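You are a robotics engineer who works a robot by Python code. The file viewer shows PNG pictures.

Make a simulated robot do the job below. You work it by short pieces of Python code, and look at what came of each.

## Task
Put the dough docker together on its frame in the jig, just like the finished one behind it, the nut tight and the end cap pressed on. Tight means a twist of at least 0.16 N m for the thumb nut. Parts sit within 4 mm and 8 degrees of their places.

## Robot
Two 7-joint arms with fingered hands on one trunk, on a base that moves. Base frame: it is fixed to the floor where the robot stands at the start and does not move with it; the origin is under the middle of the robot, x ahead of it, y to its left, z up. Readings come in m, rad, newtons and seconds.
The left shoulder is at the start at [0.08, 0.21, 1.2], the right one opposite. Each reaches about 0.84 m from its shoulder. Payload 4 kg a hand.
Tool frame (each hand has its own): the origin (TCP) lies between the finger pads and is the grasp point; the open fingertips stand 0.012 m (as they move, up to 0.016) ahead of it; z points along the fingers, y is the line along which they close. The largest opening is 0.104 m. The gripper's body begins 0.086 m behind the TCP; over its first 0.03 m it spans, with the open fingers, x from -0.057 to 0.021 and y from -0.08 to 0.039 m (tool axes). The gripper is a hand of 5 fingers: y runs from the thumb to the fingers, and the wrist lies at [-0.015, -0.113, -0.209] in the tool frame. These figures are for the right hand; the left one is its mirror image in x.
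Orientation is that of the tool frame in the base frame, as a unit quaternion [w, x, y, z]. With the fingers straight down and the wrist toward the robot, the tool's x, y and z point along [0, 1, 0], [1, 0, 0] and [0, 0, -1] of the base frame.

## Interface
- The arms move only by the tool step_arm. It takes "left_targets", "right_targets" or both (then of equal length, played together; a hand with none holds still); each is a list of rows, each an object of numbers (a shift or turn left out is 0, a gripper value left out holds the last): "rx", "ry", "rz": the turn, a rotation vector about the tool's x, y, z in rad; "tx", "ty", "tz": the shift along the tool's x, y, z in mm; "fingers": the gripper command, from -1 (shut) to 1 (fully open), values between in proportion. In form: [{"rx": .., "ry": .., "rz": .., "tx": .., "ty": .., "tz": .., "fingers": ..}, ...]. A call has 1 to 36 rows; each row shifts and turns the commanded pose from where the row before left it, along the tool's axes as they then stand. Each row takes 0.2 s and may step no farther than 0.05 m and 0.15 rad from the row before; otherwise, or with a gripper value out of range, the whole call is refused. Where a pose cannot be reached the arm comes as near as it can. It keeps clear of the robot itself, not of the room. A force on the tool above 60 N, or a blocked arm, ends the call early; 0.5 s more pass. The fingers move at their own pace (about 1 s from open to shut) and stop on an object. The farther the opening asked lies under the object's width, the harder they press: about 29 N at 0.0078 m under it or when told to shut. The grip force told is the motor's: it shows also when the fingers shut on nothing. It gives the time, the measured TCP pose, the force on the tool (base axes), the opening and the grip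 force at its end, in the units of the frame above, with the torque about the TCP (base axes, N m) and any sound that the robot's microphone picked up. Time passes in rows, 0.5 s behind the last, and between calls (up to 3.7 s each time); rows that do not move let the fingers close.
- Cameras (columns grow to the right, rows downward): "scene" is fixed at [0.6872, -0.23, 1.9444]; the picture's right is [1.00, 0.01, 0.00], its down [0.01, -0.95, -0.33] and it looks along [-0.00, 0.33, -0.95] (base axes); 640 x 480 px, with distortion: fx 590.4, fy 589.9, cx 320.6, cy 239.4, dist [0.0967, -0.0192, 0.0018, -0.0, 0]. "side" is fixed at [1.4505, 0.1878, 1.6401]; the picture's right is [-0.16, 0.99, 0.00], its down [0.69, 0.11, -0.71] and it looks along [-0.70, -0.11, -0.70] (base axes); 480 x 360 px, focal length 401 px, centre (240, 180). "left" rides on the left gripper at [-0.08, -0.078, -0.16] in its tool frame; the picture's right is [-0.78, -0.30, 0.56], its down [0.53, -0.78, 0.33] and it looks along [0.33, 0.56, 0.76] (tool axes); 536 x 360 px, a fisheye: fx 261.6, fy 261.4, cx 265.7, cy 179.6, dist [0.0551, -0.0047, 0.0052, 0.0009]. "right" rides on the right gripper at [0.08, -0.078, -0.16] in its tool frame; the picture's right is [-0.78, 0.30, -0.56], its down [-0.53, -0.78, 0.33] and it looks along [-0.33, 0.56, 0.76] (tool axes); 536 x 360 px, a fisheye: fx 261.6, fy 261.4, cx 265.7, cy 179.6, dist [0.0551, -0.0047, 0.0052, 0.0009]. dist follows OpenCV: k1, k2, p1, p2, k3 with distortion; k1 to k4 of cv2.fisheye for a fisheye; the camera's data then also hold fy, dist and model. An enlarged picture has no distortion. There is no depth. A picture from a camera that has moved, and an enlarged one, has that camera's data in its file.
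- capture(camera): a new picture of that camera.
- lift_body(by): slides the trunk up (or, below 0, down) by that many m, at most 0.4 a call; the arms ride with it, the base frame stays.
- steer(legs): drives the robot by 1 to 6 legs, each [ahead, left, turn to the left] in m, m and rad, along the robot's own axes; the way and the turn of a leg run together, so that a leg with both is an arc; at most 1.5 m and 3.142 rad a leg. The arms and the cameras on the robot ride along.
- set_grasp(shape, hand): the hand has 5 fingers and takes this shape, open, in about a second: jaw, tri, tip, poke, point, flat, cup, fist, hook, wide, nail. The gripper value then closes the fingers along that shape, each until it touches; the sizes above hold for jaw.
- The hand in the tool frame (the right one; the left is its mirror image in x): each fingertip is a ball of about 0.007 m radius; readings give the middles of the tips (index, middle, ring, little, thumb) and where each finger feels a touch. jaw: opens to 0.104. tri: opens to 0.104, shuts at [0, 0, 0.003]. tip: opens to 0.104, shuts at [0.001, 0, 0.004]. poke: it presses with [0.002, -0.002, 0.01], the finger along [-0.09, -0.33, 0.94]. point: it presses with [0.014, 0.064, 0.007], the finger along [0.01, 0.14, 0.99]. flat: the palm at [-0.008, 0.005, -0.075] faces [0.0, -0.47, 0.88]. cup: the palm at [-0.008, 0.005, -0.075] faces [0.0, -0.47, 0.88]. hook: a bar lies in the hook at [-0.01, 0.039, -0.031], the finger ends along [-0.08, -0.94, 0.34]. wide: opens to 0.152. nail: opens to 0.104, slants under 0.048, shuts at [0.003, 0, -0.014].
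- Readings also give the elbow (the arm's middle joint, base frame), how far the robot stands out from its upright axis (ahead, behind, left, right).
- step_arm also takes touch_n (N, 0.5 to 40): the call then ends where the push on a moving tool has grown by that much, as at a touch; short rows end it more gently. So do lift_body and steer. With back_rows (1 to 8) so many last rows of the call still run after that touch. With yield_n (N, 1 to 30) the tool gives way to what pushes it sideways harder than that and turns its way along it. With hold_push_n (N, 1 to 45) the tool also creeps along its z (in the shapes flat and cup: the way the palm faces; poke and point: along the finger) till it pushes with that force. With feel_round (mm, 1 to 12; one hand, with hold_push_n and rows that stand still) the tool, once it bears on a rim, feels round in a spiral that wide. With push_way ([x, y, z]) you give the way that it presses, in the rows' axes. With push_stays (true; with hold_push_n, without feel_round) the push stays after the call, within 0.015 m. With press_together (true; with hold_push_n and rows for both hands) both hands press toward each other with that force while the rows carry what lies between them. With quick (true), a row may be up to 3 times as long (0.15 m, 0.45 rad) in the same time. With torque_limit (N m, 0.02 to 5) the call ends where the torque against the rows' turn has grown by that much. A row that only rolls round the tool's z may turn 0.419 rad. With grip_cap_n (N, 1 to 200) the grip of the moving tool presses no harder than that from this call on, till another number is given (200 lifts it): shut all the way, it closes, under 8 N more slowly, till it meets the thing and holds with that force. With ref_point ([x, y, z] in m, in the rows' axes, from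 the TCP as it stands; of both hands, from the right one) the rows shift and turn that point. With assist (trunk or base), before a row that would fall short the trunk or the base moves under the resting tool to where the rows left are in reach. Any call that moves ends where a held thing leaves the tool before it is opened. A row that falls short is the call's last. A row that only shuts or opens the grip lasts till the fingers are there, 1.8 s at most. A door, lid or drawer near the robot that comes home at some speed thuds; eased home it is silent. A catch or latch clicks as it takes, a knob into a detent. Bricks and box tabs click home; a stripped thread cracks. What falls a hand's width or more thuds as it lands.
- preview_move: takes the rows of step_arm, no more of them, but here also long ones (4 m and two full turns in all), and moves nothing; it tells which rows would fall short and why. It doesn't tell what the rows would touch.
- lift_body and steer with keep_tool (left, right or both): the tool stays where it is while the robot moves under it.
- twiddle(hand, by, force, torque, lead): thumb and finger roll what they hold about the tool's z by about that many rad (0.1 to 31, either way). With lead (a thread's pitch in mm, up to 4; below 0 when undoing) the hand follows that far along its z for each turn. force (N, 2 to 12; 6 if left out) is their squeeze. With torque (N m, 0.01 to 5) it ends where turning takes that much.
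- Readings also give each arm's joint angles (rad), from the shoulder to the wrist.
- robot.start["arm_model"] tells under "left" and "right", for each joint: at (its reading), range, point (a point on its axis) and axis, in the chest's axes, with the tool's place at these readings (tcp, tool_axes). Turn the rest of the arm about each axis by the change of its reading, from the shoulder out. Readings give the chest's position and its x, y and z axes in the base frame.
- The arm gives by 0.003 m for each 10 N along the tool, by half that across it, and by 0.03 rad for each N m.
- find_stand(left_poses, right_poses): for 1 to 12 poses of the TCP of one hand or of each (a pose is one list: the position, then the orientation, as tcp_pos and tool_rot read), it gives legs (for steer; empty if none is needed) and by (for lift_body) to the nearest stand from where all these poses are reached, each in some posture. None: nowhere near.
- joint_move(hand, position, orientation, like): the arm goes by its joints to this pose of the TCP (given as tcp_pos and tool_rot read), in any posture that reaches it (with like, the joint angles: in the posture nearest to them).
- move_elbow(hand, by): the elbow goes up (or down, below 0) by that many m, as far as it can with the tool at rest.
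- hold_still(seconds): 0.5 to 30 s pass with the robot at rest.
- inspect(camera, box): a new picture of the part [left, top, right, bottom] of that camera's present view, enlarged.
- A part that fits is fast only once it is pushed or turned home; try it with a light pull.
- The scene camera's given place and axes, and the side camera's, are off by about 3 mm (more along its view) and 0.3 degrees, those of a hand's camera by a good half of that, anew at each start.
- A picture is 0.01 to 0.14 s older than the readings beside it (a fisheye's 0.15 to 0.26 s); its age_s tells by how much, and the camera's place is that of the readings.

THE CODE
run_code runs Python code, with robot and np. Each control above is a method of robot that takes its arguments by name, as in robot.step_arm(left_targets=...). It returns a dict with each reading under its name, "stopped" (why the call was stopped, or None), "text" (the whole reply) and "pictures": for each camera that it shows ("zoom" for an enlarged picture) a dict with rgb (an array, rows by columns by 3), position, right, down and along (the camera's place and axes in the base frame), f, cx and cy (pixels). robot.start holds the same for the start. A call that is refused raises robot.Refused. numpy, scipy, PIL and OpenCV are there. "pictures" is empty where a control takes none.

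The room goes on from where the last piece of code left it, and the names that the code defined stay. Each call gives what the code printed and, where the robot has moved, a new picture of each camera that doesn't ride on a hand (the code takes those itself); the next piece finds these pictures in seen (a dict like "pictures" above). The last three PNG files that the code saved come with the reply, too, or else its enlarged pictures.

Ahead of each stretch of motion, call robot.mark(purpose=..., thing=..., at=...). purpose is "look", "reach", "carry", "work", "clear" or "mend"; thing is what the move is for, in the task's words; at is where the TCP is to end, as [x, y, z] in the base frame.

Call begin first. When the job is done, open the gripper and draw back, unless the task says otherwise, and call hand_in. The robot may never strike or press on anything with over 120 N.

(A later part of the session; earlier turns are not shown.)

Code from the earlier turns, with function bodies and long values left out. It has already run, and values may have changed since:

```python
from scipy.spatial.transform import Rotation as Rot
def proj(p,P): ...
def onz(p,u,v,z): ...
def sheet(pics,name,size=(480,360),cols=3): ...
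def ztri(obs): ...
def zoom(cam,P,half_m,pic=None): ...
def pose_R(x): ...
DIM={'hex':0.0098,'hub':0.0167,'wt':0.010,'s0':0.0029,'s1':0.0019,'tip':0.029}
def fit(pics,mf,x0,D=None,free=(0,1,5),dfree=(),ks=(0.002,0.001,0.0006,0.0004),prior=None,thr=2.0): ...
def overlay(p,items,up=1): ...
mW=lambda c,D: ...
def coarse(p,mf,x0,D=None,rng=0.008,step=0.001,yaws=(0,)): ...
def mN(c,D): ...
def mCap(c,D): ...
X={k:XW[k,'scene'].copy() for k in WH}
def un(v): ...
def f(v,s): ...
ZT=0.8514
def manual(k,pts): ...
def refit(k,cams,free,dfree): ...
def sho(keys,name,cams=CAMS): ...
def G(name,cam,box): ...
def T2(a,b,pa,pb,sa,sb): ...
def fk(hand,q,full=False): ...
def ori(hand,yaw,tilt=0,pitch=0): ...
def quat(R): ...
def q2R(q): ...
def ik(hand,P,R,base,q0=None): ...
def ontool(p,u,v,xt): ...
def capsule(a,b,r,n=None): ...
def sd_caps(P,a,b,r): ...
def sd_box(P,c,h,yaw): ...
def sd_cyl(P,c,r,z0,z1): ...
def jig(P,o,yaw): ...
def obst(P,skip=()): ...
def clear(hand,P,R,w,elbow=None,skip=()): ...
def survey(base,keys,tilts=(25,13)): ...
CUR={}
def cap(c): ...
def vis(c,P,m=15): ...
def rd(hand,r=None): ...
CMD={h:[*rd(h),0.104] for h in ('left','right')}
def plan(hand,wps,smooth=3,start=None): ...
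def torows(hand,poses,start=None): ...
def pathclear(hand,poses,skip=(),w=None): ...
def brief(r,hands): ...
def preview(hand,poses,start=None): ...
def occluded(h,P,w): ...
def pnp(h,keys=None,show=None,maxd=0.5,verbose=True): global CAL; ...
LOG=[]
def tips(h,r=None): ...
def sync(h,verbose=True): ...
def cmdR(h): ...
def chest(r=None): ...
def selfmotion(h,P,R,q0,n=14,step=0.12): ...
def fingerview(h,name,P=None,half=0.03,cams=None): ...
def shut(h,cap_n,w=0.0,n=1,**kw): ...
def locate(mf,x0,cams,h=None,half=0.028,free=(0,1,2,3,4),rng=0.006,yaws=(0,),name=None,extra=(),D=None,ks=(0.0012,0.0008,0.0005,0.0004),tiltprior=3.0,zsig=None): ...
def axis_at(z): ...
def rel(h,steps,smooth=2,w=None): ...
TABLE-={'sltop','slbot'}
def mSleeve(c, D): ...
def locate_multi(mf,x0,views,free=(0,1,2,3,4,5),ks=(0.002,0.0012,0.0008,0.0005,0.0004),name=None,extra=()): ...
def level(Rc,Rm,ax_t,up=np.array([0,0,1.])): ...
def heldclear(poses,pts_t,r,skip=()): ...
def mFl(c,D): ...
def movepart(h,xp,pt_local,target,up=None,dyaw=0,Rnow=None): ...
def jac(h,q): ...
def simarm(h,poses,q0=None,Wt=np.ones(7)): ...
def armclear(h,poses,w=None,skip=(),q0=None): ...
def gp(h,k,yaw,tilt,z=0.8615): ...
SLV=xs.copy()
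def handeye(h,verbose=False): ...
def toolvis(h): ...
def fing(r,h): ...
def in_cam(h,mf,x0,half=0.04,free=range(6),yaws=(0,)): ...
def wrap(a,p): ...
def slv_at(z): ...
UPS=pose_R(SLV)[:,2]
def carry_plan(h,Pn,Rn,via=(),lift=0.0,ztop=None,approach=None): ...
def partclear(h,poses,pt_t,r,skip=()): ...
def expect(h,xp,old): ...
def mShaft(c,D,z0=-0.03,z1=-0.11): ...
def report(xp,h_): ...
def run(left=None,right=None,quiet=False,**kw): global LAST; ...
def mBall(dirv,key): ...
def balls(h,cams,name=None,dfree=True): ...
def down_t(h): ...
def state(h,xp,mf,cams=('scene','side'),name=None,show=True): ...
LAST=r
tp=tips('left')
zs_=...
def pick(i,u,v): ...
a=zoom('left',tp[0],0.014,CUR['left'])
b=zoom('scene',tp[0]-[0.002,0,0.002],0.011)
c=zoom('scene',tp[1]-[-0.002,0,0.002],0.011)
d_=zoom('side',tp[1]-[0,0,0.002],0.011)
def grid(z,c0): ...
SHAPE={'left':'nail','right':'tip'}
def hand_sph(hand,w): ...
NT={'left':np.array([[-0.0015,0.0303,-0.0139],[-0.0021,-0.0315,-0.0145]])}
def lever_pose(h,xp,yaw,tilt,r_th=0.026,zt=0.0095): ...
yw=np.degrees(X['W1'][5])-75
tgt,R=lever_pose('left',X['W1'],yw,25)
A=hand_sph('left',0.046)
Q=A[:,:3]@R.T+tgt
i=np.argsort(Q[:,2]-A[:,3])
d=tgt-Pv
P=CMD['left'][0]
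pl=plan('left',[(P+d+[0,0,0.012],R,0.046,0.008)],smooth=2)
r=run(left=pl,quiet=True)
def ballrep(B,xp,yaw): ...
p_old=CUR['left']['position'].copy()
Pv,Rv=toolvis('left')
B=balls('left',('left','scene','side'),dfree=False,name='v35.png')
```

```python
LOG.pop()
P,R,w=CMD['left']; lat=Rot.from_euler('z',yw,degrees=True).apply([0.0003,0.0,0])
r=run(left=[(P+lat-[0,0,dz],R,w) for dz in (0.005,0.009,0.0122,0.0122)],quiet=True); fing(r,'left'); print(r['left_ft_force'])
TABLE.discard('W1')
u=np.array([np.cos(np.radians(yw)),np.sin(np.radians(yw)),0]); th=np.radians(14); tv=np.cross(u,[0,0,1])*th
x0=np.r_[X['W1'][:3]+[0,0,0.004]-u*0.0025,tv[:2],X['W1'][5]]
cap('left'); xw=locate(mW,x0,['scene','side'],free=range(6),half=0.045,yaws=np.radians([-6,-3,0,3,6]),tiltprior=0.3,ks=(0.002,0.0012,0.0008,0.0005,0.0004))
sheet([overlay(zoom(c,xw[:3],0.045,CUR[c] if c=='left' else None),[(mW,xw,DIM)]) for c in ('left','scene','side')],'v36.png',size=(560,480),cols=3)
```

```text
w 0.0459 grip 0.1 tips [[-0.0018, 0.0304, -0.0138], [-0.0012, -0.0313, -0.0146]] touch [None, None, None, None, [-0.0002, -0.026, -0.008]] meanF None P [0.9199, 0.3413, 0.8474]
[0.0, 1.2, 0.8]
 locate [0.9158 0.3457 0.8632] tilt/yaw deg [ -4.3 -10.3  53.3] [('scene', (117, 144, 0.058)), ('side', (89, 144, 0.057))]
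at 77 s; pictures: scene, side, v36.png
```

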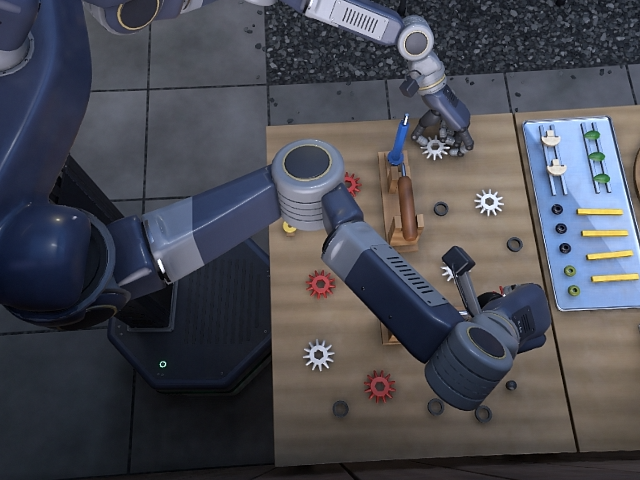

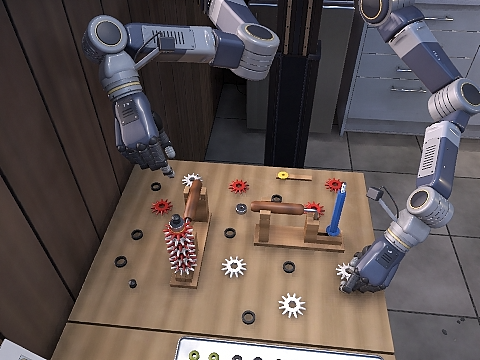

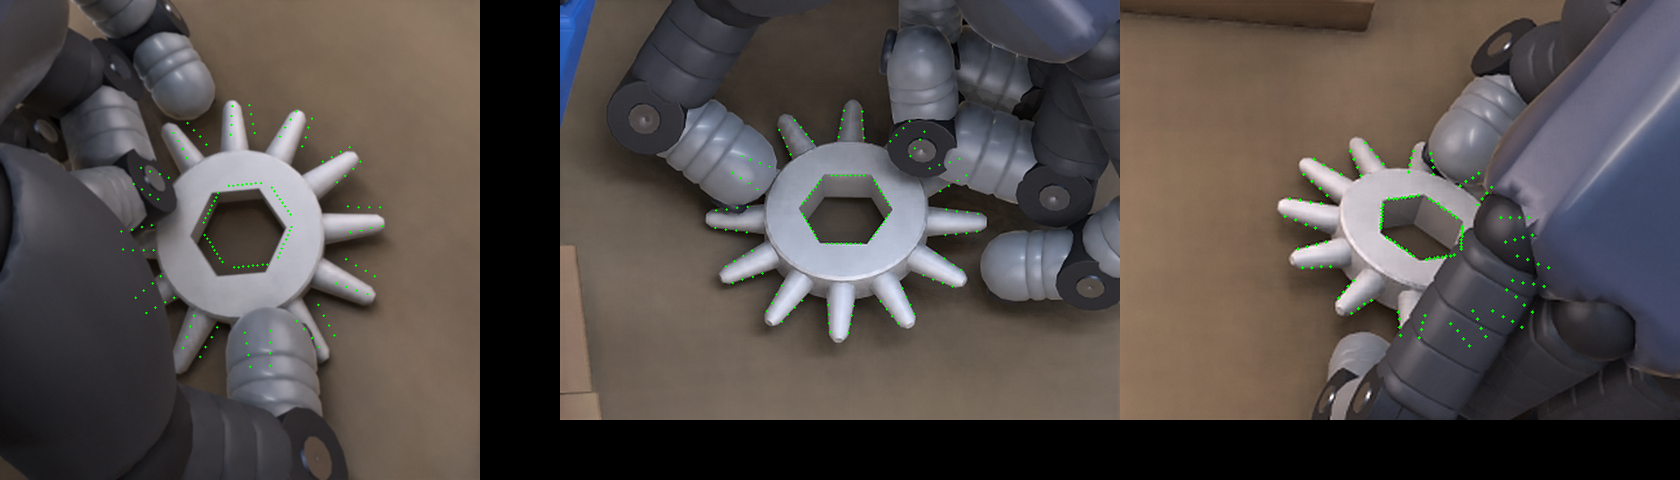

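```python
P,R,w=CMD['left']; P=P-[0,0,0.0007]
r=run(left=[(P,R,w)]+[(P-u*a,R,0.0) for a in (0.001,0.0025,0.004,0.005,0.005,0.005)],grip_cap_n=4,quiet=True); fing(r,'left'); print(r['left_fingertips'])
def view3(h,xp,mf,name,half=0.045,cams=None,extra=()):
    sheet([overlay(z,[(mf,xp,DIM),*extra]) for z in [zoom(c,xp[:3],half,CUR[c] if c in('left','right') else None) for c in (cams or (h,'scene','side'))] if z is not None],name,size=(520,430),cols=3)
def relball(h,xp):
    P,Rm=rd(h); B=np.array(LAST[h+'_fingertips'])[[0,4]]@Rm.T+P; L=(B-xp[:3])@pose_R(xp); L[:,2]+=0.0045
    print('  balls: radius',np.round(np.hypot(L[:,0],L[:,1])*1000,1),'over spike plane',np.round(L[:,2]*1000,1),'angle',np.round(np.degrees(np.arctan2(L[:,1],L[:,0])),1),'| wheel axis in tool',np.round(Rm.T@pose_R(xp)[:,2],3))
Rc,C=pnp('left'); xw=locate(mW,xw,['scene','side'],free=range(6),half=0.045,yaws=np.radians([-6,-3,0,3,6]),tiltprior=0.3,ks=(0.002,0.0012,0.0008,0.0005,0.0004)); relball('left',xw)
view3('left',xw,mW,'v37.png')
```

```text
w 0.0263 grip 0.0 tips [[-0.0015, 0.0167, -0.0113], [-0.0013, -0.0292, -0.0148]] touch [[-0.0042, 0.0153, -0.0142], [0.014, 0.0121, -0.0235], None, None, [-0.0027, -0.0238, -0.0082]] meanF [1.61, -0.43, 4.15] P [0.9161, 0.3425, 0.8475]
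[[-0.0015, 0.0167, -0.0113], [0.0091, -0.0037, -0.0482], [0.0249, -0.0074, -0.0544], [0.037, -0.0081, -0.0616], [-0.0013, -0.0292, -0.0148]]
 pnp left [-1.09  0.33  3.11  0.53 -0.22  0.79] sd [0.56 0.58 0.35 0.17 0.14 0.18] {'S2': 0.08, 'W2': 0.05, 'W3': 0.07, 'S4': 0.09}
 locate [0.9111 0.3467 0.8639] tilt/yaw deg [ -6.3 -11.8  53.9] [('scene', (111, 144, 0.049)), ('side', (82, 144, 0.07))]
  balls: radius [21.1 23.2] over spike plane [-6.1  7.6] angle [-71.2  96.8] | wheel axis in tool [-0.389 -0.23  -0.892]
at 79 s; pictures: scene, side, v37.png
```

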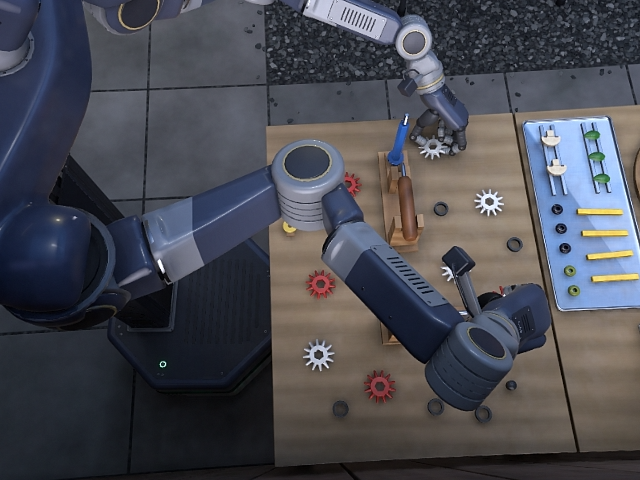

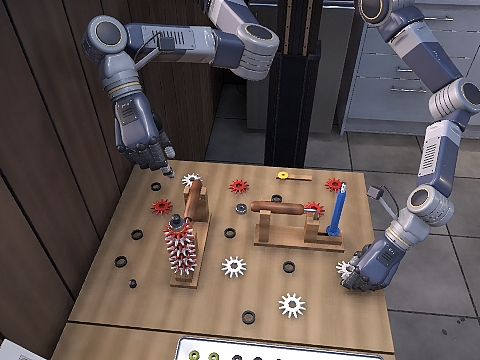

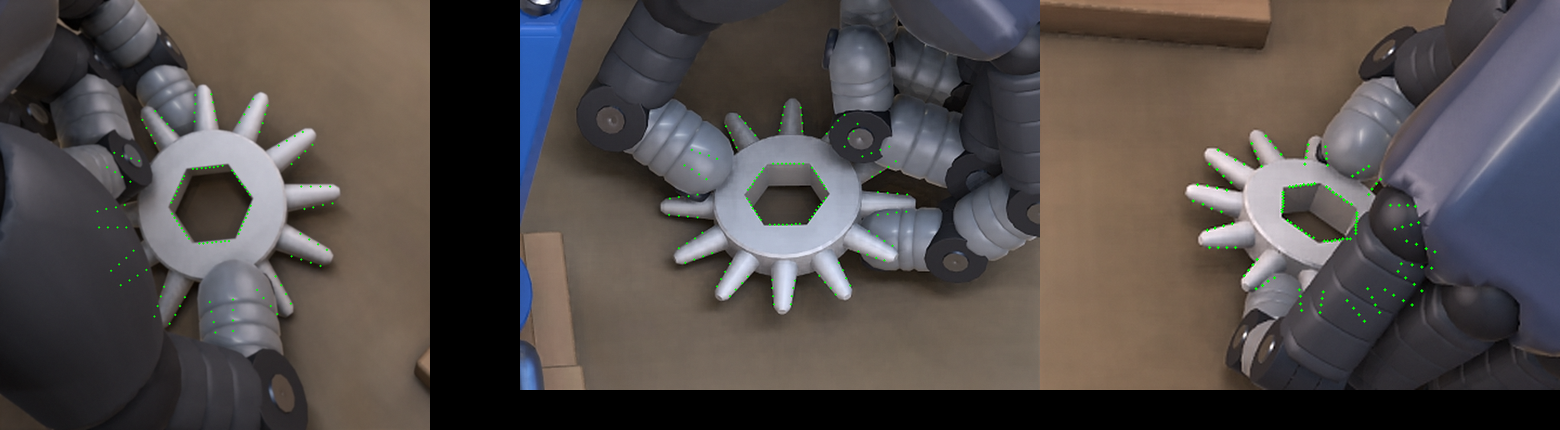

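```python
old=rd('left')
r=run(left=rel('left',[([0,0,0.017],0.005)])+[(CMD['left'][0]+[0,0,0.017],CMD['left'][1],0.0)],quiet=True); fing(r,'left')
def wheelnow(h,x0,mf,cams=('scene','side')):
    x=locate(mf,x0,list(cams),free=range(6),half=0.045,yaws=np.radians([-6,-3,0,3,6]),tiltprior=0.3,ks=(0.002,0.0012,0.0008,0.0005,0.0004)); relball(h,x); return x
if not r['stopped']:
    xw=wheelnow('left',expect('left',xw,old),mW)
    r=run(left=[tuple(CMD['left'])]*6,quiet=True); fing(r,'left')
Rc,C=pnp('left'); xw=wheelnow('left',xw,mW); view3('left',xw,mW,'v38.png')
```

```text
w 0.0178 grip 3.7 tips [[-0.0036, 0.0089, -0.0128], [-0.0021, -0.0256, -0.0154]] touch [[-0.0017, 0.0061, -0.0177], [0.0089, 0.016, -0.0284], None, None, [-0.005, -0.0197, -0.0073]] meanF None P [0.9148, 0.3432, 0.8628]
 locate [0.9075 0.3447 0.8795] tilt/yaw deg [ -2.4 -18.7  58.1] [('scene', (33, 144, 0.121)), ('side', (22, 144, 0.209))]
  balls: radius [14.5 19. ] over spike plane [-4.3  7.9] angle [-68.   81.8] | wheel axis in tool [-0.473 -0.312 -0.824]
  w 0.0179 grip 3.5 tips [[-0.0036, 0.0089, -0.0128], [-0.0021, -0.0256, -0.0154]] touch [[-0.0022, 0.0059, -0.0171], [0.0085, 0.0158, -0.0287], None, None, [-0.0045, -0.0204, -0.0083]] meanF [-0.14, 0.55, -0.27] P [0.9147, 0.343, 0.8627]
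 pnp left [ 0.05  0.78  2.22  0.38 -0.05  0.84] sd [0.34 0.53 0.28 0.15 0.13 0.07] {'R2': 0.13, 'S2': 0.09, 'W2': 0.07, 'W3': 0.06, 'S4': 0.08}
 locate [0.9104 0.3468 0.8775] tilt/yaw deg [ -1.5 -20.2  64.7] [('scene', (35, 144, 0.125)), ('side', (30, 144, 0.169))]
  balls: radius [12.9 19.4] over spike plane [-1.8 10.9] angle [-87.2  84.5] | wheel axis in tool [-0.491 -0.33  -0.806]
at 81 s; pictures: scene, side, v38.png
```

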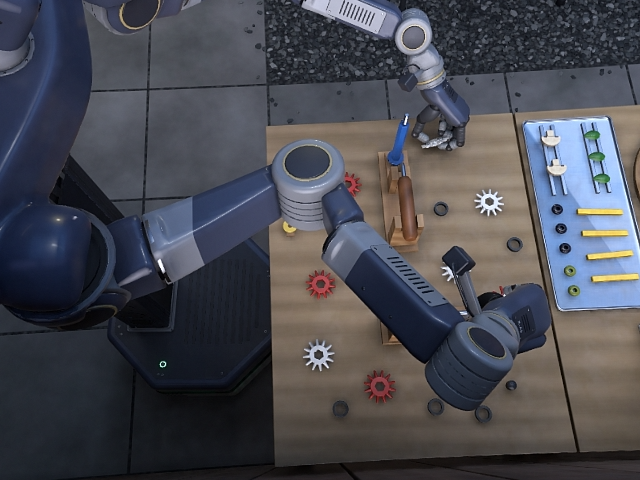

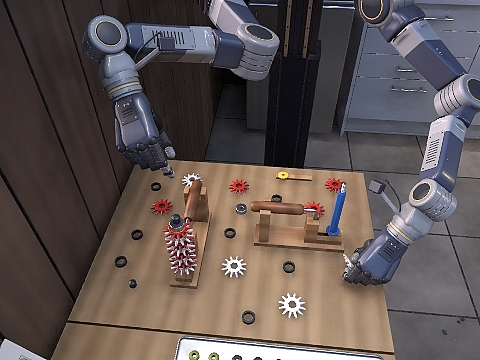

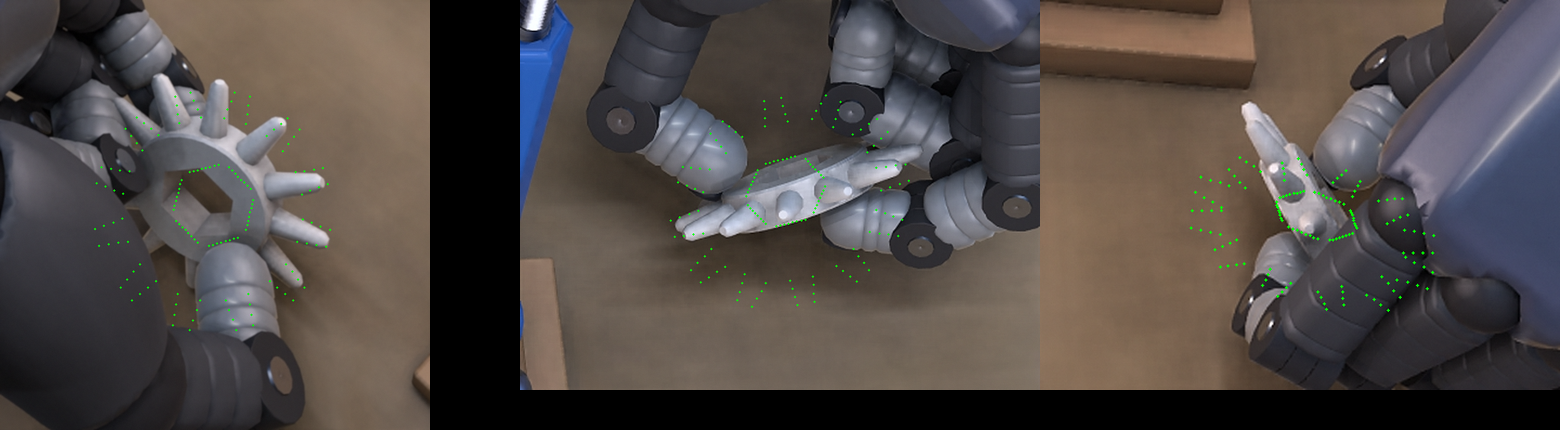

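```python
P,R,w=CMD['left']
r=run(left=[(P-[0,0,0.003],R,0.0),(P-[0,0,0.004],R,0.0),(P-[0,0,0.004],R,0.050),(P-[0,0,0.004],R,0.050)],quiet=True); fing(r,'left')
cap('left'); sheet([zoom(c,np.r_[X['W1'][:2],0.862],0.06,CUR[c] if c=='left' else None) for c in ('left','scene','side')],'v39.png',size=(520,430),cols=3)
```

```text
w 0.0506 grip 0.1 tips [[-0.0022, 0.0321, -0.0122], [-0.0003, -0.0328, -0.0133]] touch None meanF [0.56, 0.11, -0.21] P [0.9161, 0.3427, 0.8581]
at 83 s; pictures: scene, side, v39.png
```

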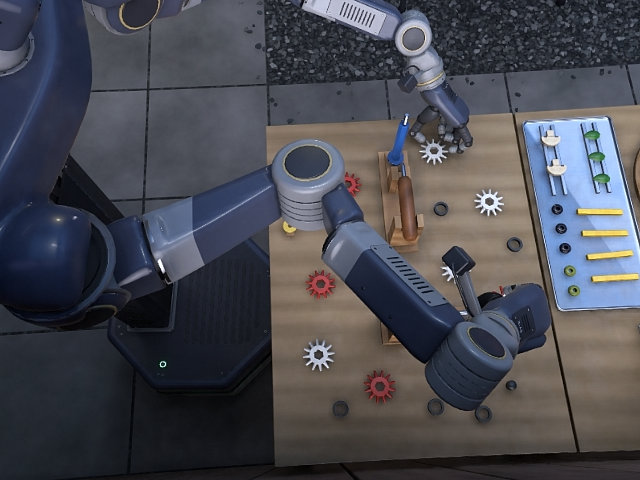

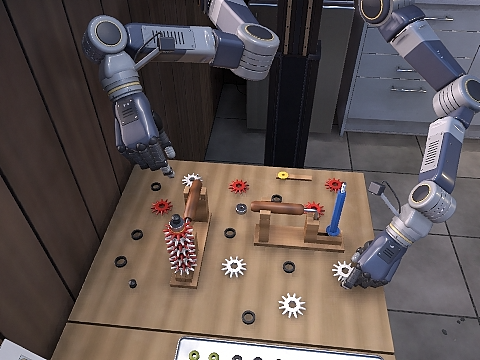

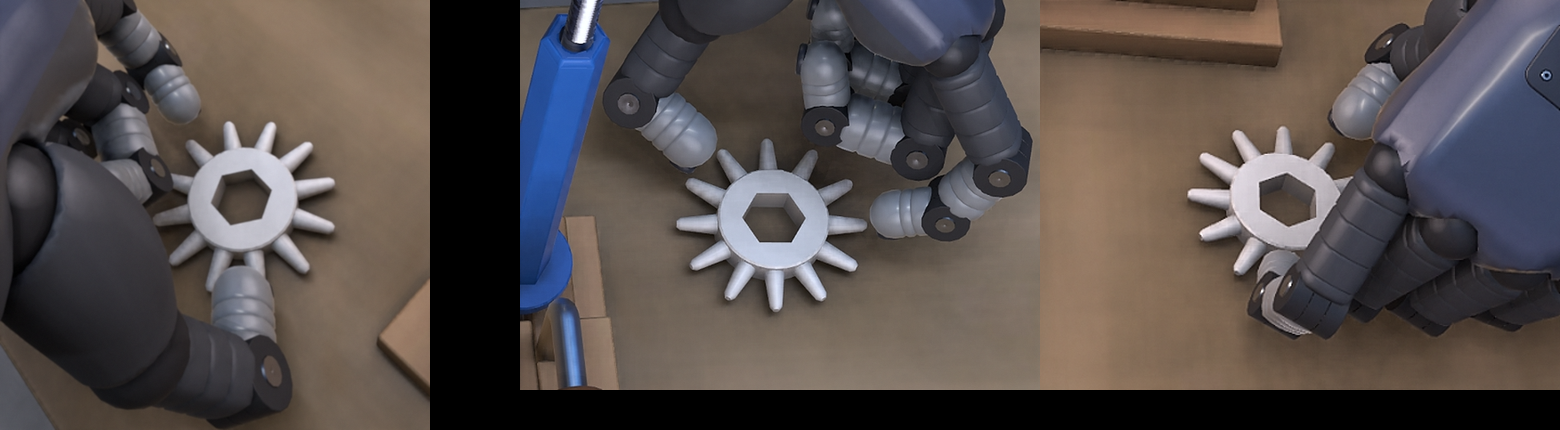

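```python
c=onz(seen['scene'],433,152,0.8604)
X['W1']=locate(mW,[c[0]-0.0012,c[1],0.8604,0,0,0],['scene','side'],free=(0,1,2,5),half=0.04,yaws=np.radians(np.arange(0,60,2)),name='v40.png'); TABLE.add('W1')
NMID={'left':np.array([-0.0015,-0.0005,-0.0135]),'right':np.array([0.0015,-0.0005,-0.0135])}
def npose(h,xy,yaw,tilt=0,z=0.0082): R=ori(h,yaw,tilt); return np.r_[xy[:2],ZT+z]-R@NMID[h],R
for yw in np.degrees(X['W1'][5])-15-30*np.arange(1,6):
    P,R=npose('left',X['W1'],yw)
    pl=plan('left',[(P+[0,0,0.014],R,0.05,0.01)],smooth=2)
    print(round(yw,1),clear('left',P,R,0.05),pathclear('left',pl),armclear('left',pl))
```

```text
locate [0.9138 0.3381 0.8604] tilt/yaw deg [ 0.   0.  -0.3] [('scene', (144, 144, 0.052)), ('side', (107, 144, 0.036))]
-45.3 (np.float64(0.01576063753449111), 'rod') (np.float64(15.4), 'rod', 4, 7) ((73, 'rod', 6), 'err', np.float64(0.0), 'elbow', array([0.59, 0.57, 1.14]), 'q', array([ 0.71,  1.13, -1.64,  1.07,  1.54, -0.72, -0.55]))
-75.3 (np.float64(0.04640227626606213), 'jig') (np.float64(26.3), 'jig', 0, 11) ((107, 'rod', 10), 'err', np.float64(0.0), 'elbow', array([0.62, 0.53, 1.14]), 'q', array([ 0.53,  1.12, -1.43,  0.71,  1.82, -1.1 , -1.35]))
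-105.3 (np.float64(0.02758737712239049), 'stack') (np.float64(26.6), 'jig', 0, 15) ((88, 'rod', 14), 'err', np.float64(24.5), 'elbow', array([0.67, 0.42, 1.17]), 'q', array([ 0.1 ,  1.24, -1.34,  0.03,  1.94, -1.53, -2.1 ]))
-135.3 (np.float64(0.004992970161445369), 'stack') (np.float64(6.2), 'stack', 19, 20) ((35, 'rod', 19), 'err', np.float64(444.1), 'elbow', array([0.38, 0.38, 0.97]), 'q', array([ 1.87,  0.07, -0.81,  2.57,  1.73, -1.95,  0.03]))
-165.3 (np.float64(-0.0009114431652253513), 'jig') (np.float64(2.6), 'stack', 22, 24) ((-14, 'rod', 20), 'err', np.float64(781.5), 'elbow', array([0.46, 0.11, 1.14]), 'q', array([ 1.87, -1.13, -1.61,  0.83, -1.39, -1.93,  2.85]))
at 83 s; pictures: v40.png
```

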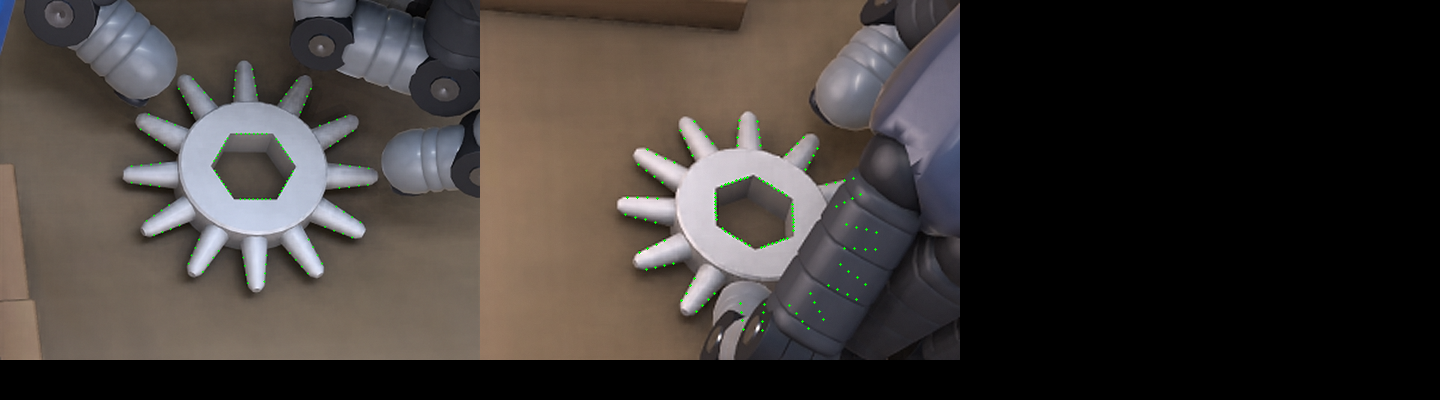

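```python
def still(p,n=1): return p+[p[-1]]*n
sync('left')
yw=np.degrees(X['W1'][5])-45
tgt,R=npose('left',X['W1'],yw)
pl=still(plan('left',[(CMD['left'][0]+[0,0,0.004],None,0.05,0.004),(tgt+[0,0,0.012],R,0.05,0.01)],smooth=2))
r=run(left=pl); fing(r,'left')
Rc,C=pnp('left'); Pv,Rv=toolvis('left'); print(Pv-tgt,rd('left')[0]-tgt,Rv[:,2])
B=balls('left',('left','scene','side'),dfree=False,name='v41.png'); L=ballrep(B,X['W1'],yw)
L=ballrep(np.array(LAST['left_fingertips'])[[0,4]]@Rv.T+Pv,X['W1'],yw)
```

```text
sync left cmdR-tracked [-0.2  0.4  0. ] meas-cmdR [-0.5 -1.2 -0.5]
t=84.7 stopped=None
 left: P=[0.9142 0.3371 0.8608] P-cmd=[-1.  -1.7  2.7] rot-cmd=[-2.6  1.1 -1.7] F=[1.1, -0.1, -0.3] w=0.0506 grip=0.1 elbow=[0.5824, 0.5717, 1.143]
  w 0.0506 grip 0.1 tips [[-0.0022, 0.0321, -0.0122], [-0.0003, -0.0328, -0.0133]] touch None meanF None P [0.9142, 0.3371, 0.8608]
 pnp left [ 1.66  1.08  3.37 -0.65  0.67  1.4 ] sd [4. 4. 4. 2. 2. 2.] {}
[ 0.0004 -0.      0.013 ] [-0.001  -0.0017  0.0147] [ 0.0008 -0.0005 -1.    ]
  bi [0.9371 0.3148 0.872 ] in tool [ -1.4  32.2 -12.8] r 7.0 [(19, 30, 0.117), (15, 30, 0.107), (4, 30, 0.281)]
  bt [0.8923 0.3617 0.8703] in tool [ -0.5 -32.7 -11.1] r 7.9 [(15, 30, 0.087), (23, 30, 0.077), (1, 30, 0.06)]
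  along, across, height (index; thumb) [[33.0, 0.2, 20.6], [-31.9, 1.3, 18.9]]
  along, across, height (index; thumb) [[32.9, -0.5, 20.0], [-32.0, 1.5, 21.0]]
at 85 s; pictures: scene, side, v41.png
```

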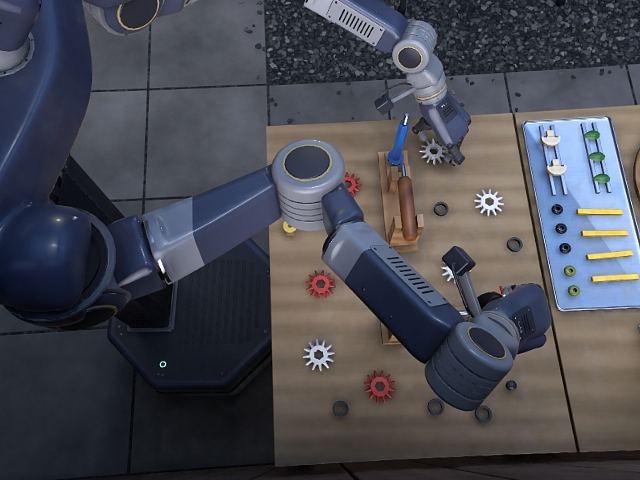

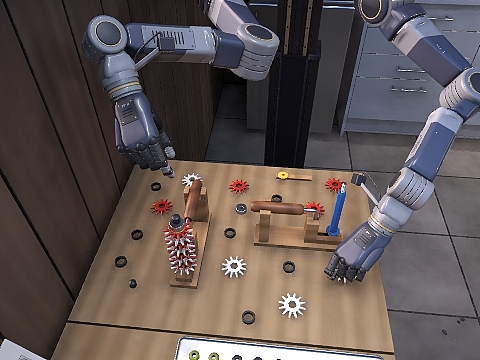

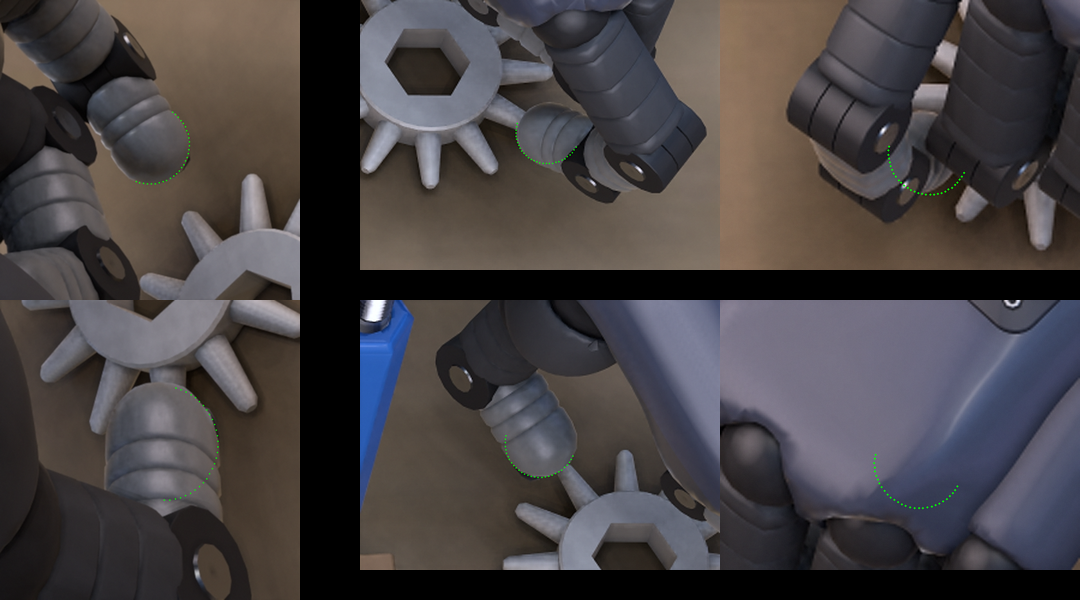

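```python
LOG.pop()
for k in sorted(TABLE):
    if vis('left',X[k][:3],12): print(k,occluded('left',X[k][:3],0.05),np.round(proj(CUR['left'],X[k][:3])[0]),end='; ')
z=zoom('left',X['W1'][:3],0.05,CUR['left'])
x=coarse(z,mW,X['W1'],rng=0.005,step=0.0005); x,D,q,m=fit([z],mW,x,free=(0,1,2,5),ks=(0.0008,0.0005)); print(x-X['W1'],q)
sheet([CUR['left'],overlay(z,[(mW,x,DIM)])],'v42.png',size=(800,540),cols=2)
```

```text
S2 False [313.  85.]; S4 False [237.  47.]; W1 False [272. 228.]; W2 False [232. 100.]; [-0.0008  0.0004 -0.0012  0.      0.     -0.0303] [(90, 144, 0.081)]
at 85 s; pictures: v42.png
```

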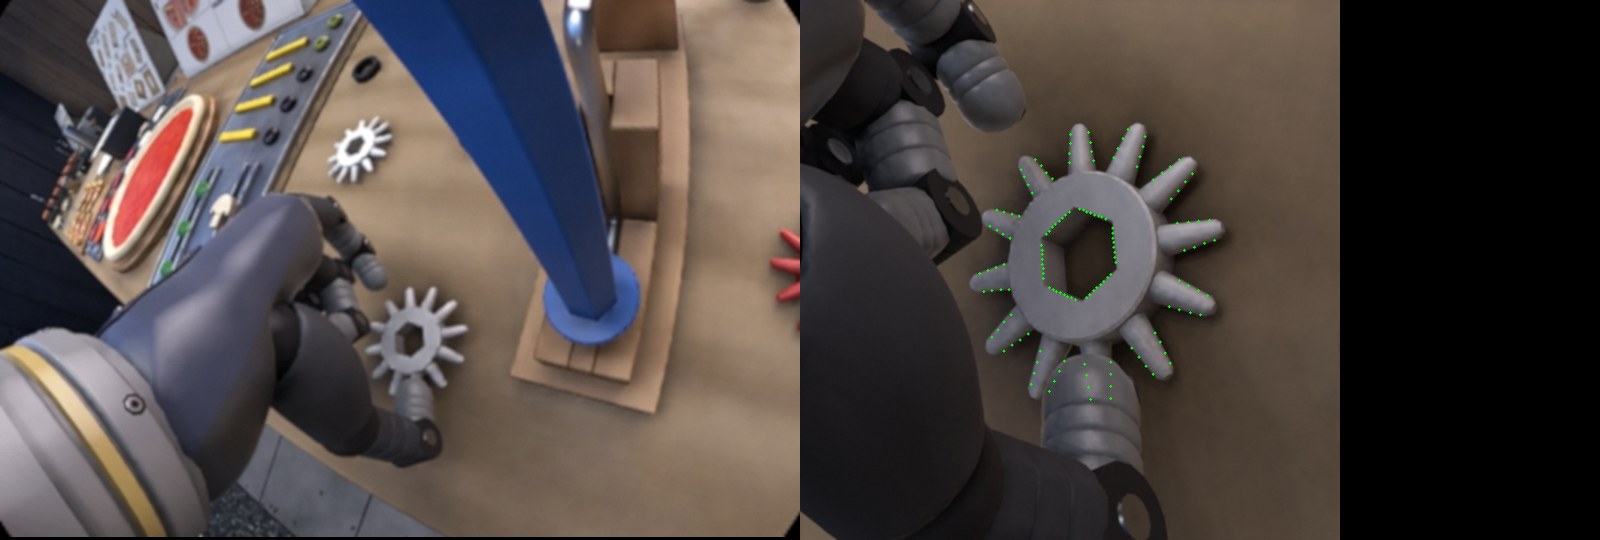

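```python
P,R,w=CMD['left']; lat=Rot.from_euler('z',yw,degrees=True).apply([-0.0005,-0.0005,0])
r=run(left=[(P+lat-[0,0,dz],R,w) for dz in (0.004,0.008,0.0105)],quiet=True)
P,R,w=CMD['left']
r=run(left=[(P,R,w)]*4,hold_push_n=3,quiet=True); fing(r,'left'); print(r['left_ft_force'])
Rc,C=pnp('left'); Pv,Rv=toolvis('left')
xw=locate(mW,X['W1'],['scene','left'],free=range(6),half=0.045,yaws=np.radians([-4,-2,0,2,4]))
B=balls('left',('left','scene'),dfree=False); L=ballrep(B,xw,yw)
view3('left',xw,mW,'v43.png',cams=('left','scene'))
```

```text
w 0.0502 grip 0.0 tips [[-0.0022, 0.0321, -0.0122], [-0.0003, -0.0328, -0.0133]] touch [[-0.0035, 0.0288, -0.0039], None, None, None, [0.0018, -0.0276, -0.0053]] meanF [-0.36, 0.05, 0.7] P [0.9137, 0.3393, 0.8456]
[0.3, 0.9, 3.1]
 pnp left [ 1.19  0.57  1.88 -2.19 -0.66  1.3 ] sd [2.05 2.07 1.14 0.52 0.34 1.08] {'W2': 0.06, 'S4': 0.09}
 locate [0.9136 0.3377 0.861 ] tilt/yaw deg [0.1 0.4 0.7] [('scene', (102, 144, 0.045)), ('left', (82, 144, 0.072))]
  bi [0.936  0.3141 0.8608] in tool [ -2.   31.1 -14.1] r 7.0 [(20, 30, 0.084), (16, 30, 0.085)]
  bt [0.8908 0.3601 0.8605] in tool [ -1.9 -33.4 -14. ] r 7.9 [(13, 30, 0.086), (23, 30, 0.052)]
  along, across, height (index; thumb) [[32.5, -0.7, 9.4], [-32.0, -0.5, 9.1]]
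at 87 s; pictures: scene, side, v43.png
```

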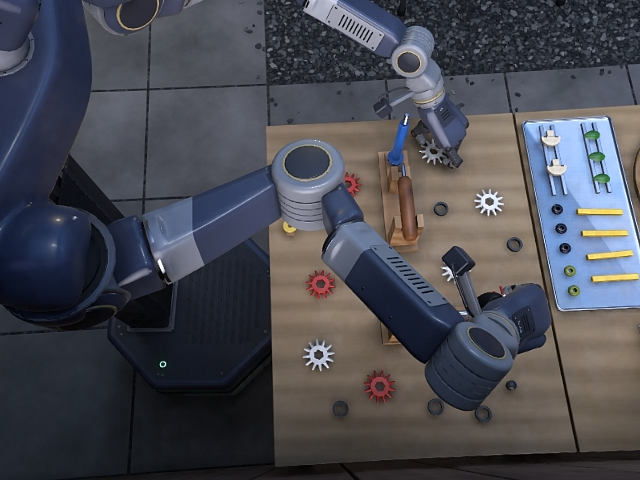

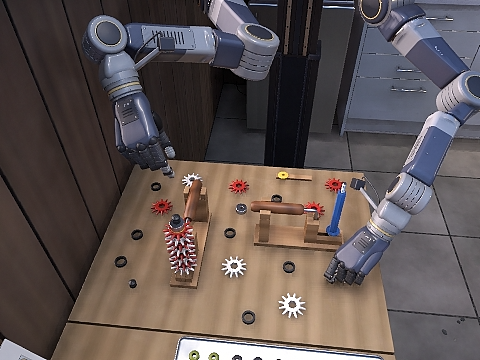

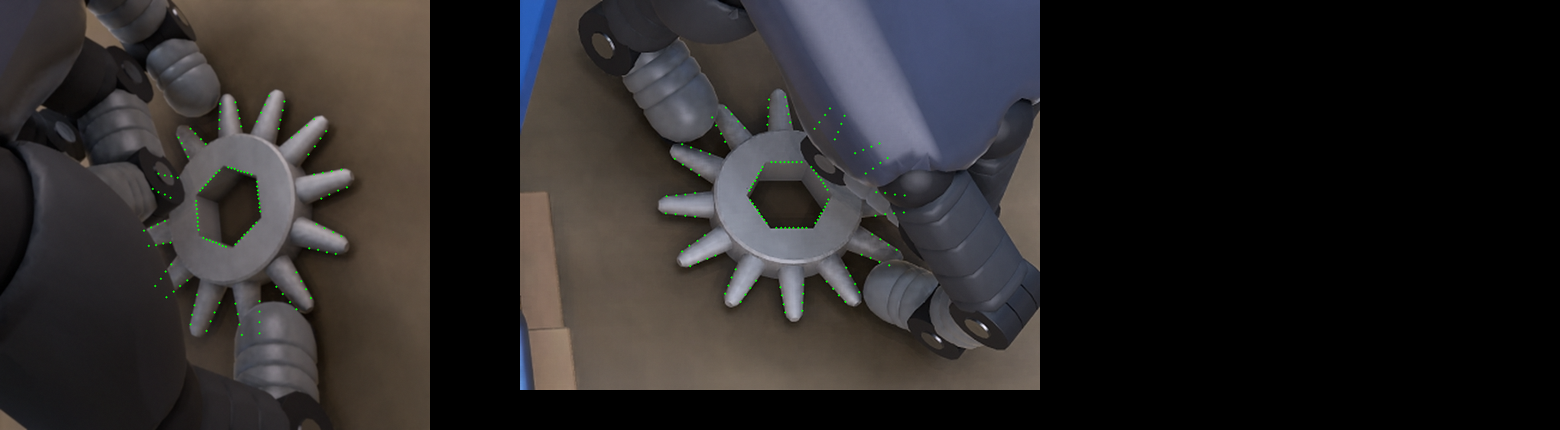

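```python
TABLE.discard('W1')
P,R,w=CMD['left']
r=run(left=[(P,R,0.026)]*6,hold_push_n=3,grip_cap_n=5,quiet=True); fing(r,'left')
def wheelnow(h,x0,mf,cams=None,rng=0.006):
    x=locate(mf,x0,list(cams or ('scene',h)),free=range(6),half=0.045,yaws=np.radians([-6,-3,0,3,6]),tiltprior=0.3,ks=(0.002,0.0012,0.0008,0.0005,0.0004),rng=rng); relball(h,x); return x
Rc,C=pnp('left'); xw=wheelnow('left',xw,mW); view3('left',xw,mW,'v44.png',cams=('left','scene'))
```

```text
w 0.0415 grip 4.6 tips [[-0.0007, 0.0274, -0.0141], [-0.001, -0.028, -0.0155]] touch [[-0.0008, 0.0264, -0.0106], None, None, None, [-0.0022, -0.0253, -0.0099]] meanF [-0.31, 0.16, 2.84] P [0.9148, 0.338, 0.8448]
 pnp left [-0.21  1.6   2.19 -0.12  1.79  0.99] sd [2.03 2.08 1.14 0.53 0.33 1.07] {'W2': 0.05, 'S4': 0.09}
 locate [0.9152 0.3358 0.8601] tilt/yaw deg [0.3 0.2 0.5] [('scene', (101, 144, 0.041)), ('left', (60, 144, 0.151))]
  balls: radius [25.6 29.8] over spike plane [3.5 4.5] angle [-44.3 133.7] | wheel axis in tool [-0.003  0.007 -1.   ]
at 88 s; pictures: scene, side, v44.png
```

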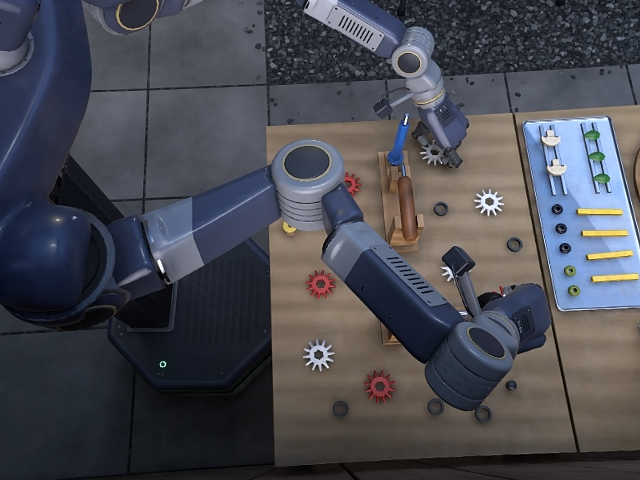

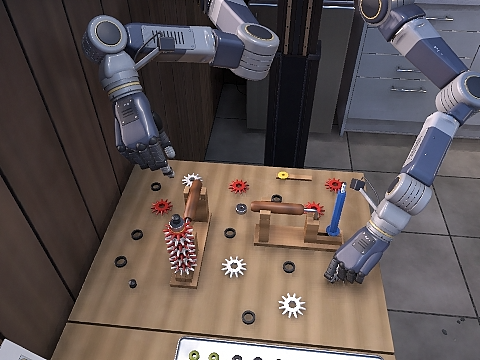

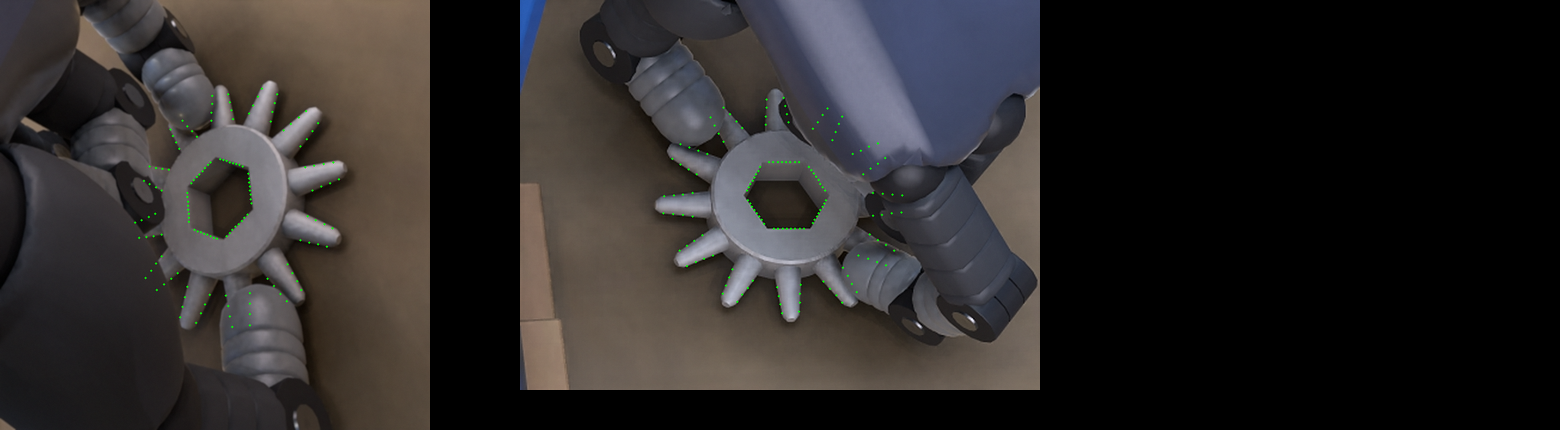

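```python
old=rd('left'); P,R,w=CMD['left']
r=run(left=[(P+[0,0,dz],R,w) for dz in (0.008,0.016,0.016)],quiet=True); fing(r,'left')
if not r['stopped']:
    xw=wheelnow('left',expect('left',xw,old),mW,cams=('scene',))
    r=run(left=[tuple(CMD['left'])]*6,quiet=True); fing(r,'left')
Rc,C=pnp('left'); xw=wheelnow('left',xw,mW); view3('left',xw,mW,'v45.png',cams=('left','scene','side')); print(r['left_fingertips'])
```

```text
w 0.0415 grip 4.6 tips [[-0.0007, 0.0274, -0.0141], [-0.001, -0.028, -0.0155]] touch [[0.0003, 0.0251, -0.0102], None, None, None, [-0.0039, -0.0241, -0.01]] meanF None P [0.9139, 0.3386, 0.8592]
 locate [0.9126 0.3303 0.8841] tilt/yaw deg [0.3 0.9 0.2] [('scene', (106, 144, 0.028))]
  balls: radius [23.4 33.4] over spike plane [-5.9 -5.4] angle [-30.  124.3] | wheel axis in tool [ 0.002  0.015 -1.   ]
  w 0.0415 grip 4.9 tips [[-0.0007, 0.0274, -0.0141], [-0.001, -0.028, -0.0155]] touch [[-0.0003, 0.0243, -0.0101], None, None, None, [-0.0024, -0.0248, -0.0101]] meanF [-0.01, -0.2, -0.15] P [0.914, 0.3385, 0.8591]
 pnp left [-0.54  1.48  2.48 -0.88  0.03  0.87] sd [2.07 2.1  1.14 0.54 0.37 1.06] {'W2': 0.05, 'S4': 0.08}
  coarse disagree [ 0.0022  0.0053 -0.0097] [0.0002 0.0002]
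 locate [0.9128 0.3303 0.8841] tilt/yaw deg [0.  1.1 0.2] [('scene', (101, 144, 0.038)), ('left', (25, 144, 0.135))]
  balls: radius [23.4 33.4] over spike plane [-5.9 -5.3] angle [-30.1 124.4] | wheel axis in tool [ 0.009  0.014 -1.   ]
[[-0.0007, 0.0274, -0.0141], [0.0085, -0.002, -0.0568], [0.0245, -0.0058, -0.0636], [0.0355, -0.0061, -0.0688], [-0.001, -0.028, -0.0155]]
at 91 s; pictures: scene, side, v45.png
```

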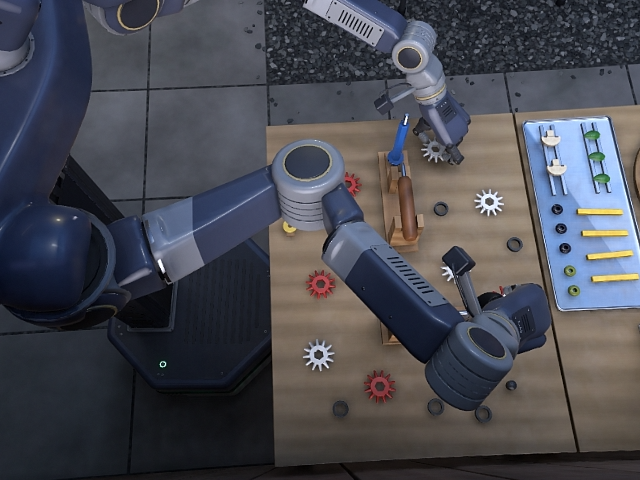

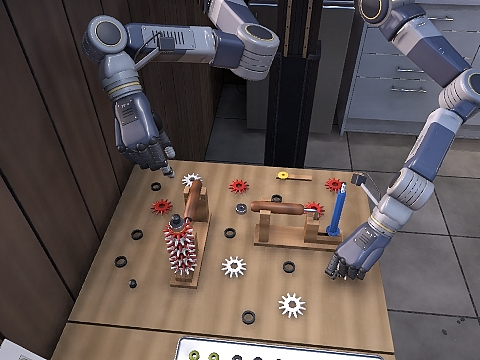

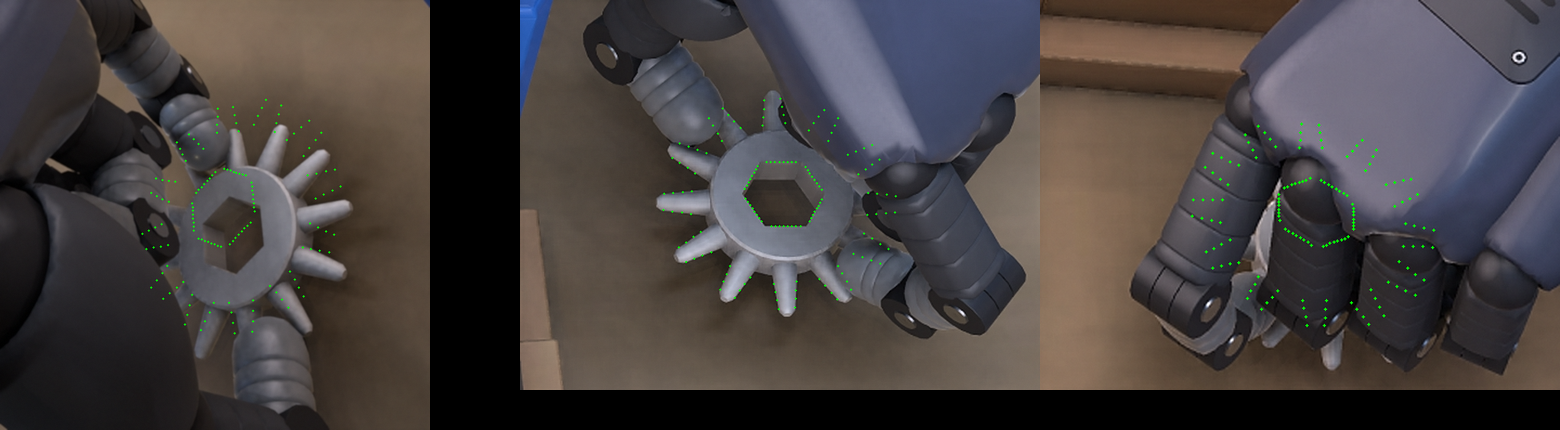

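```python
def inhand(h,mf,top_t,yaw0,cams=None,yaws=np.radians([-6,-3,0,3,6]),half=0.04,free=range(6)):
    P,Rm=rd(h); x0=np.r_[P+Rm@np.array(top_t),0,0,yaw0]
    return locate(mf,x0,list(cams or (h,'scene')),free=free,half=half,yaws=yaws,tiltprior=0.5,rng=0.004,zsig=0.003)
xw=inhand('left',mW,[-0.001,0,-0.0148],xw[5]); relball('left',xw); P,Rm=rd('left'); print(Rm.T@(xw[:3]-P))
x2,p2,R2_,q=in_cam('left',mW,xw); print('mono',p2*1000,R2_[:,2],q)
CMD['left'][0]=rd('left')[0]; sync('left')
dy=wrap(SLV[5]-xw[5],np.pi/3)
Pn,Rn=movepart('left',xw,[0,0,-0.009],slv_at(SLV[2]+0.004)+Rm@[-0.001,0,0],UPS,dy)
def carry_plan(h,Pn,Rn,via=(),lift=0.0,dz=0.036,v=0.028):
    """to the pose Pn on the axle's line, coming down on it from dz above"""
    P,R,w=CMD[h]; hi=Pn+[0,0,dz]; wps=[]
    if lift: wps.append((P+[0,0,lift],None,None,0.008))
    wps+=[(np.array(a[0],float),a[1],None,v) for a in via]
    last=wps[-1][0] if wps else P; u=(last-hi)*[1,1,0]; u/=np.linalg.norm(u)
    wps+=[(hi+u*0.045+[0,0,0.010],Rn,None,v),(hi+[0,0,0.006],Rn,None,0.018),(hi-[0,0,0.004],Rn,None,0.008),(Pn,Rn,None,0.010)]
    return still(plan(h,wps))
pl=carry_plan('left',Pn,Rn,via=[([0.912,0.338,1.0],None)],lift=0.012)
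print(np.degrees(dy),len(pl),pathclear('left',pl[:-8],w=0.042),partclear('left',pl,np.array([-0.001,0,-0.008]),0.029),armclear('left',pl),preview('left',pl)[:60])
view3('left',xw,mW,'v46.png',cams=('left','scene'))
```

```text
locate [0.9147 0.3352 0.8748] tilt/yaw deg [0.8 0.4 0.3] [('left', (88, 144, 0.078)), ('scene', (105, 144, 0.058))]
  balls: radius [24.6 30.9] over spike plane [3.3 3.8] angle [-42.7 132.7] | wheel axis in tool [-0.009  0.015 -1.   ]
[-0.0019  0.0029 -0.0157]
mono [ -1.7865   1.424  -14.5645] [-0.0152  0.0124 -0.9998] [(89, 144, 0.068)]
 sync left cmdR-tracked [ 0.4 -0.1 -0.2] meas-cmdR [-3.8  3.1  2.2]
-2.712797730008538 19 (np.float64(17.0), 'rod', 0, 11) (19.2, 'rod', 9) ((73, 'rod', 0), 'err', np.float64(0.0), 'elbow', array([0.56, 0.62, 1.22]), 'q', array([ 0.92,  1.42, -1.58,  1.68,  1.48, -0.93, -0.09])) every row is in reach
left fingertips at the last pose, as n
at 91 s; pictures: scene, side, v46.png
```

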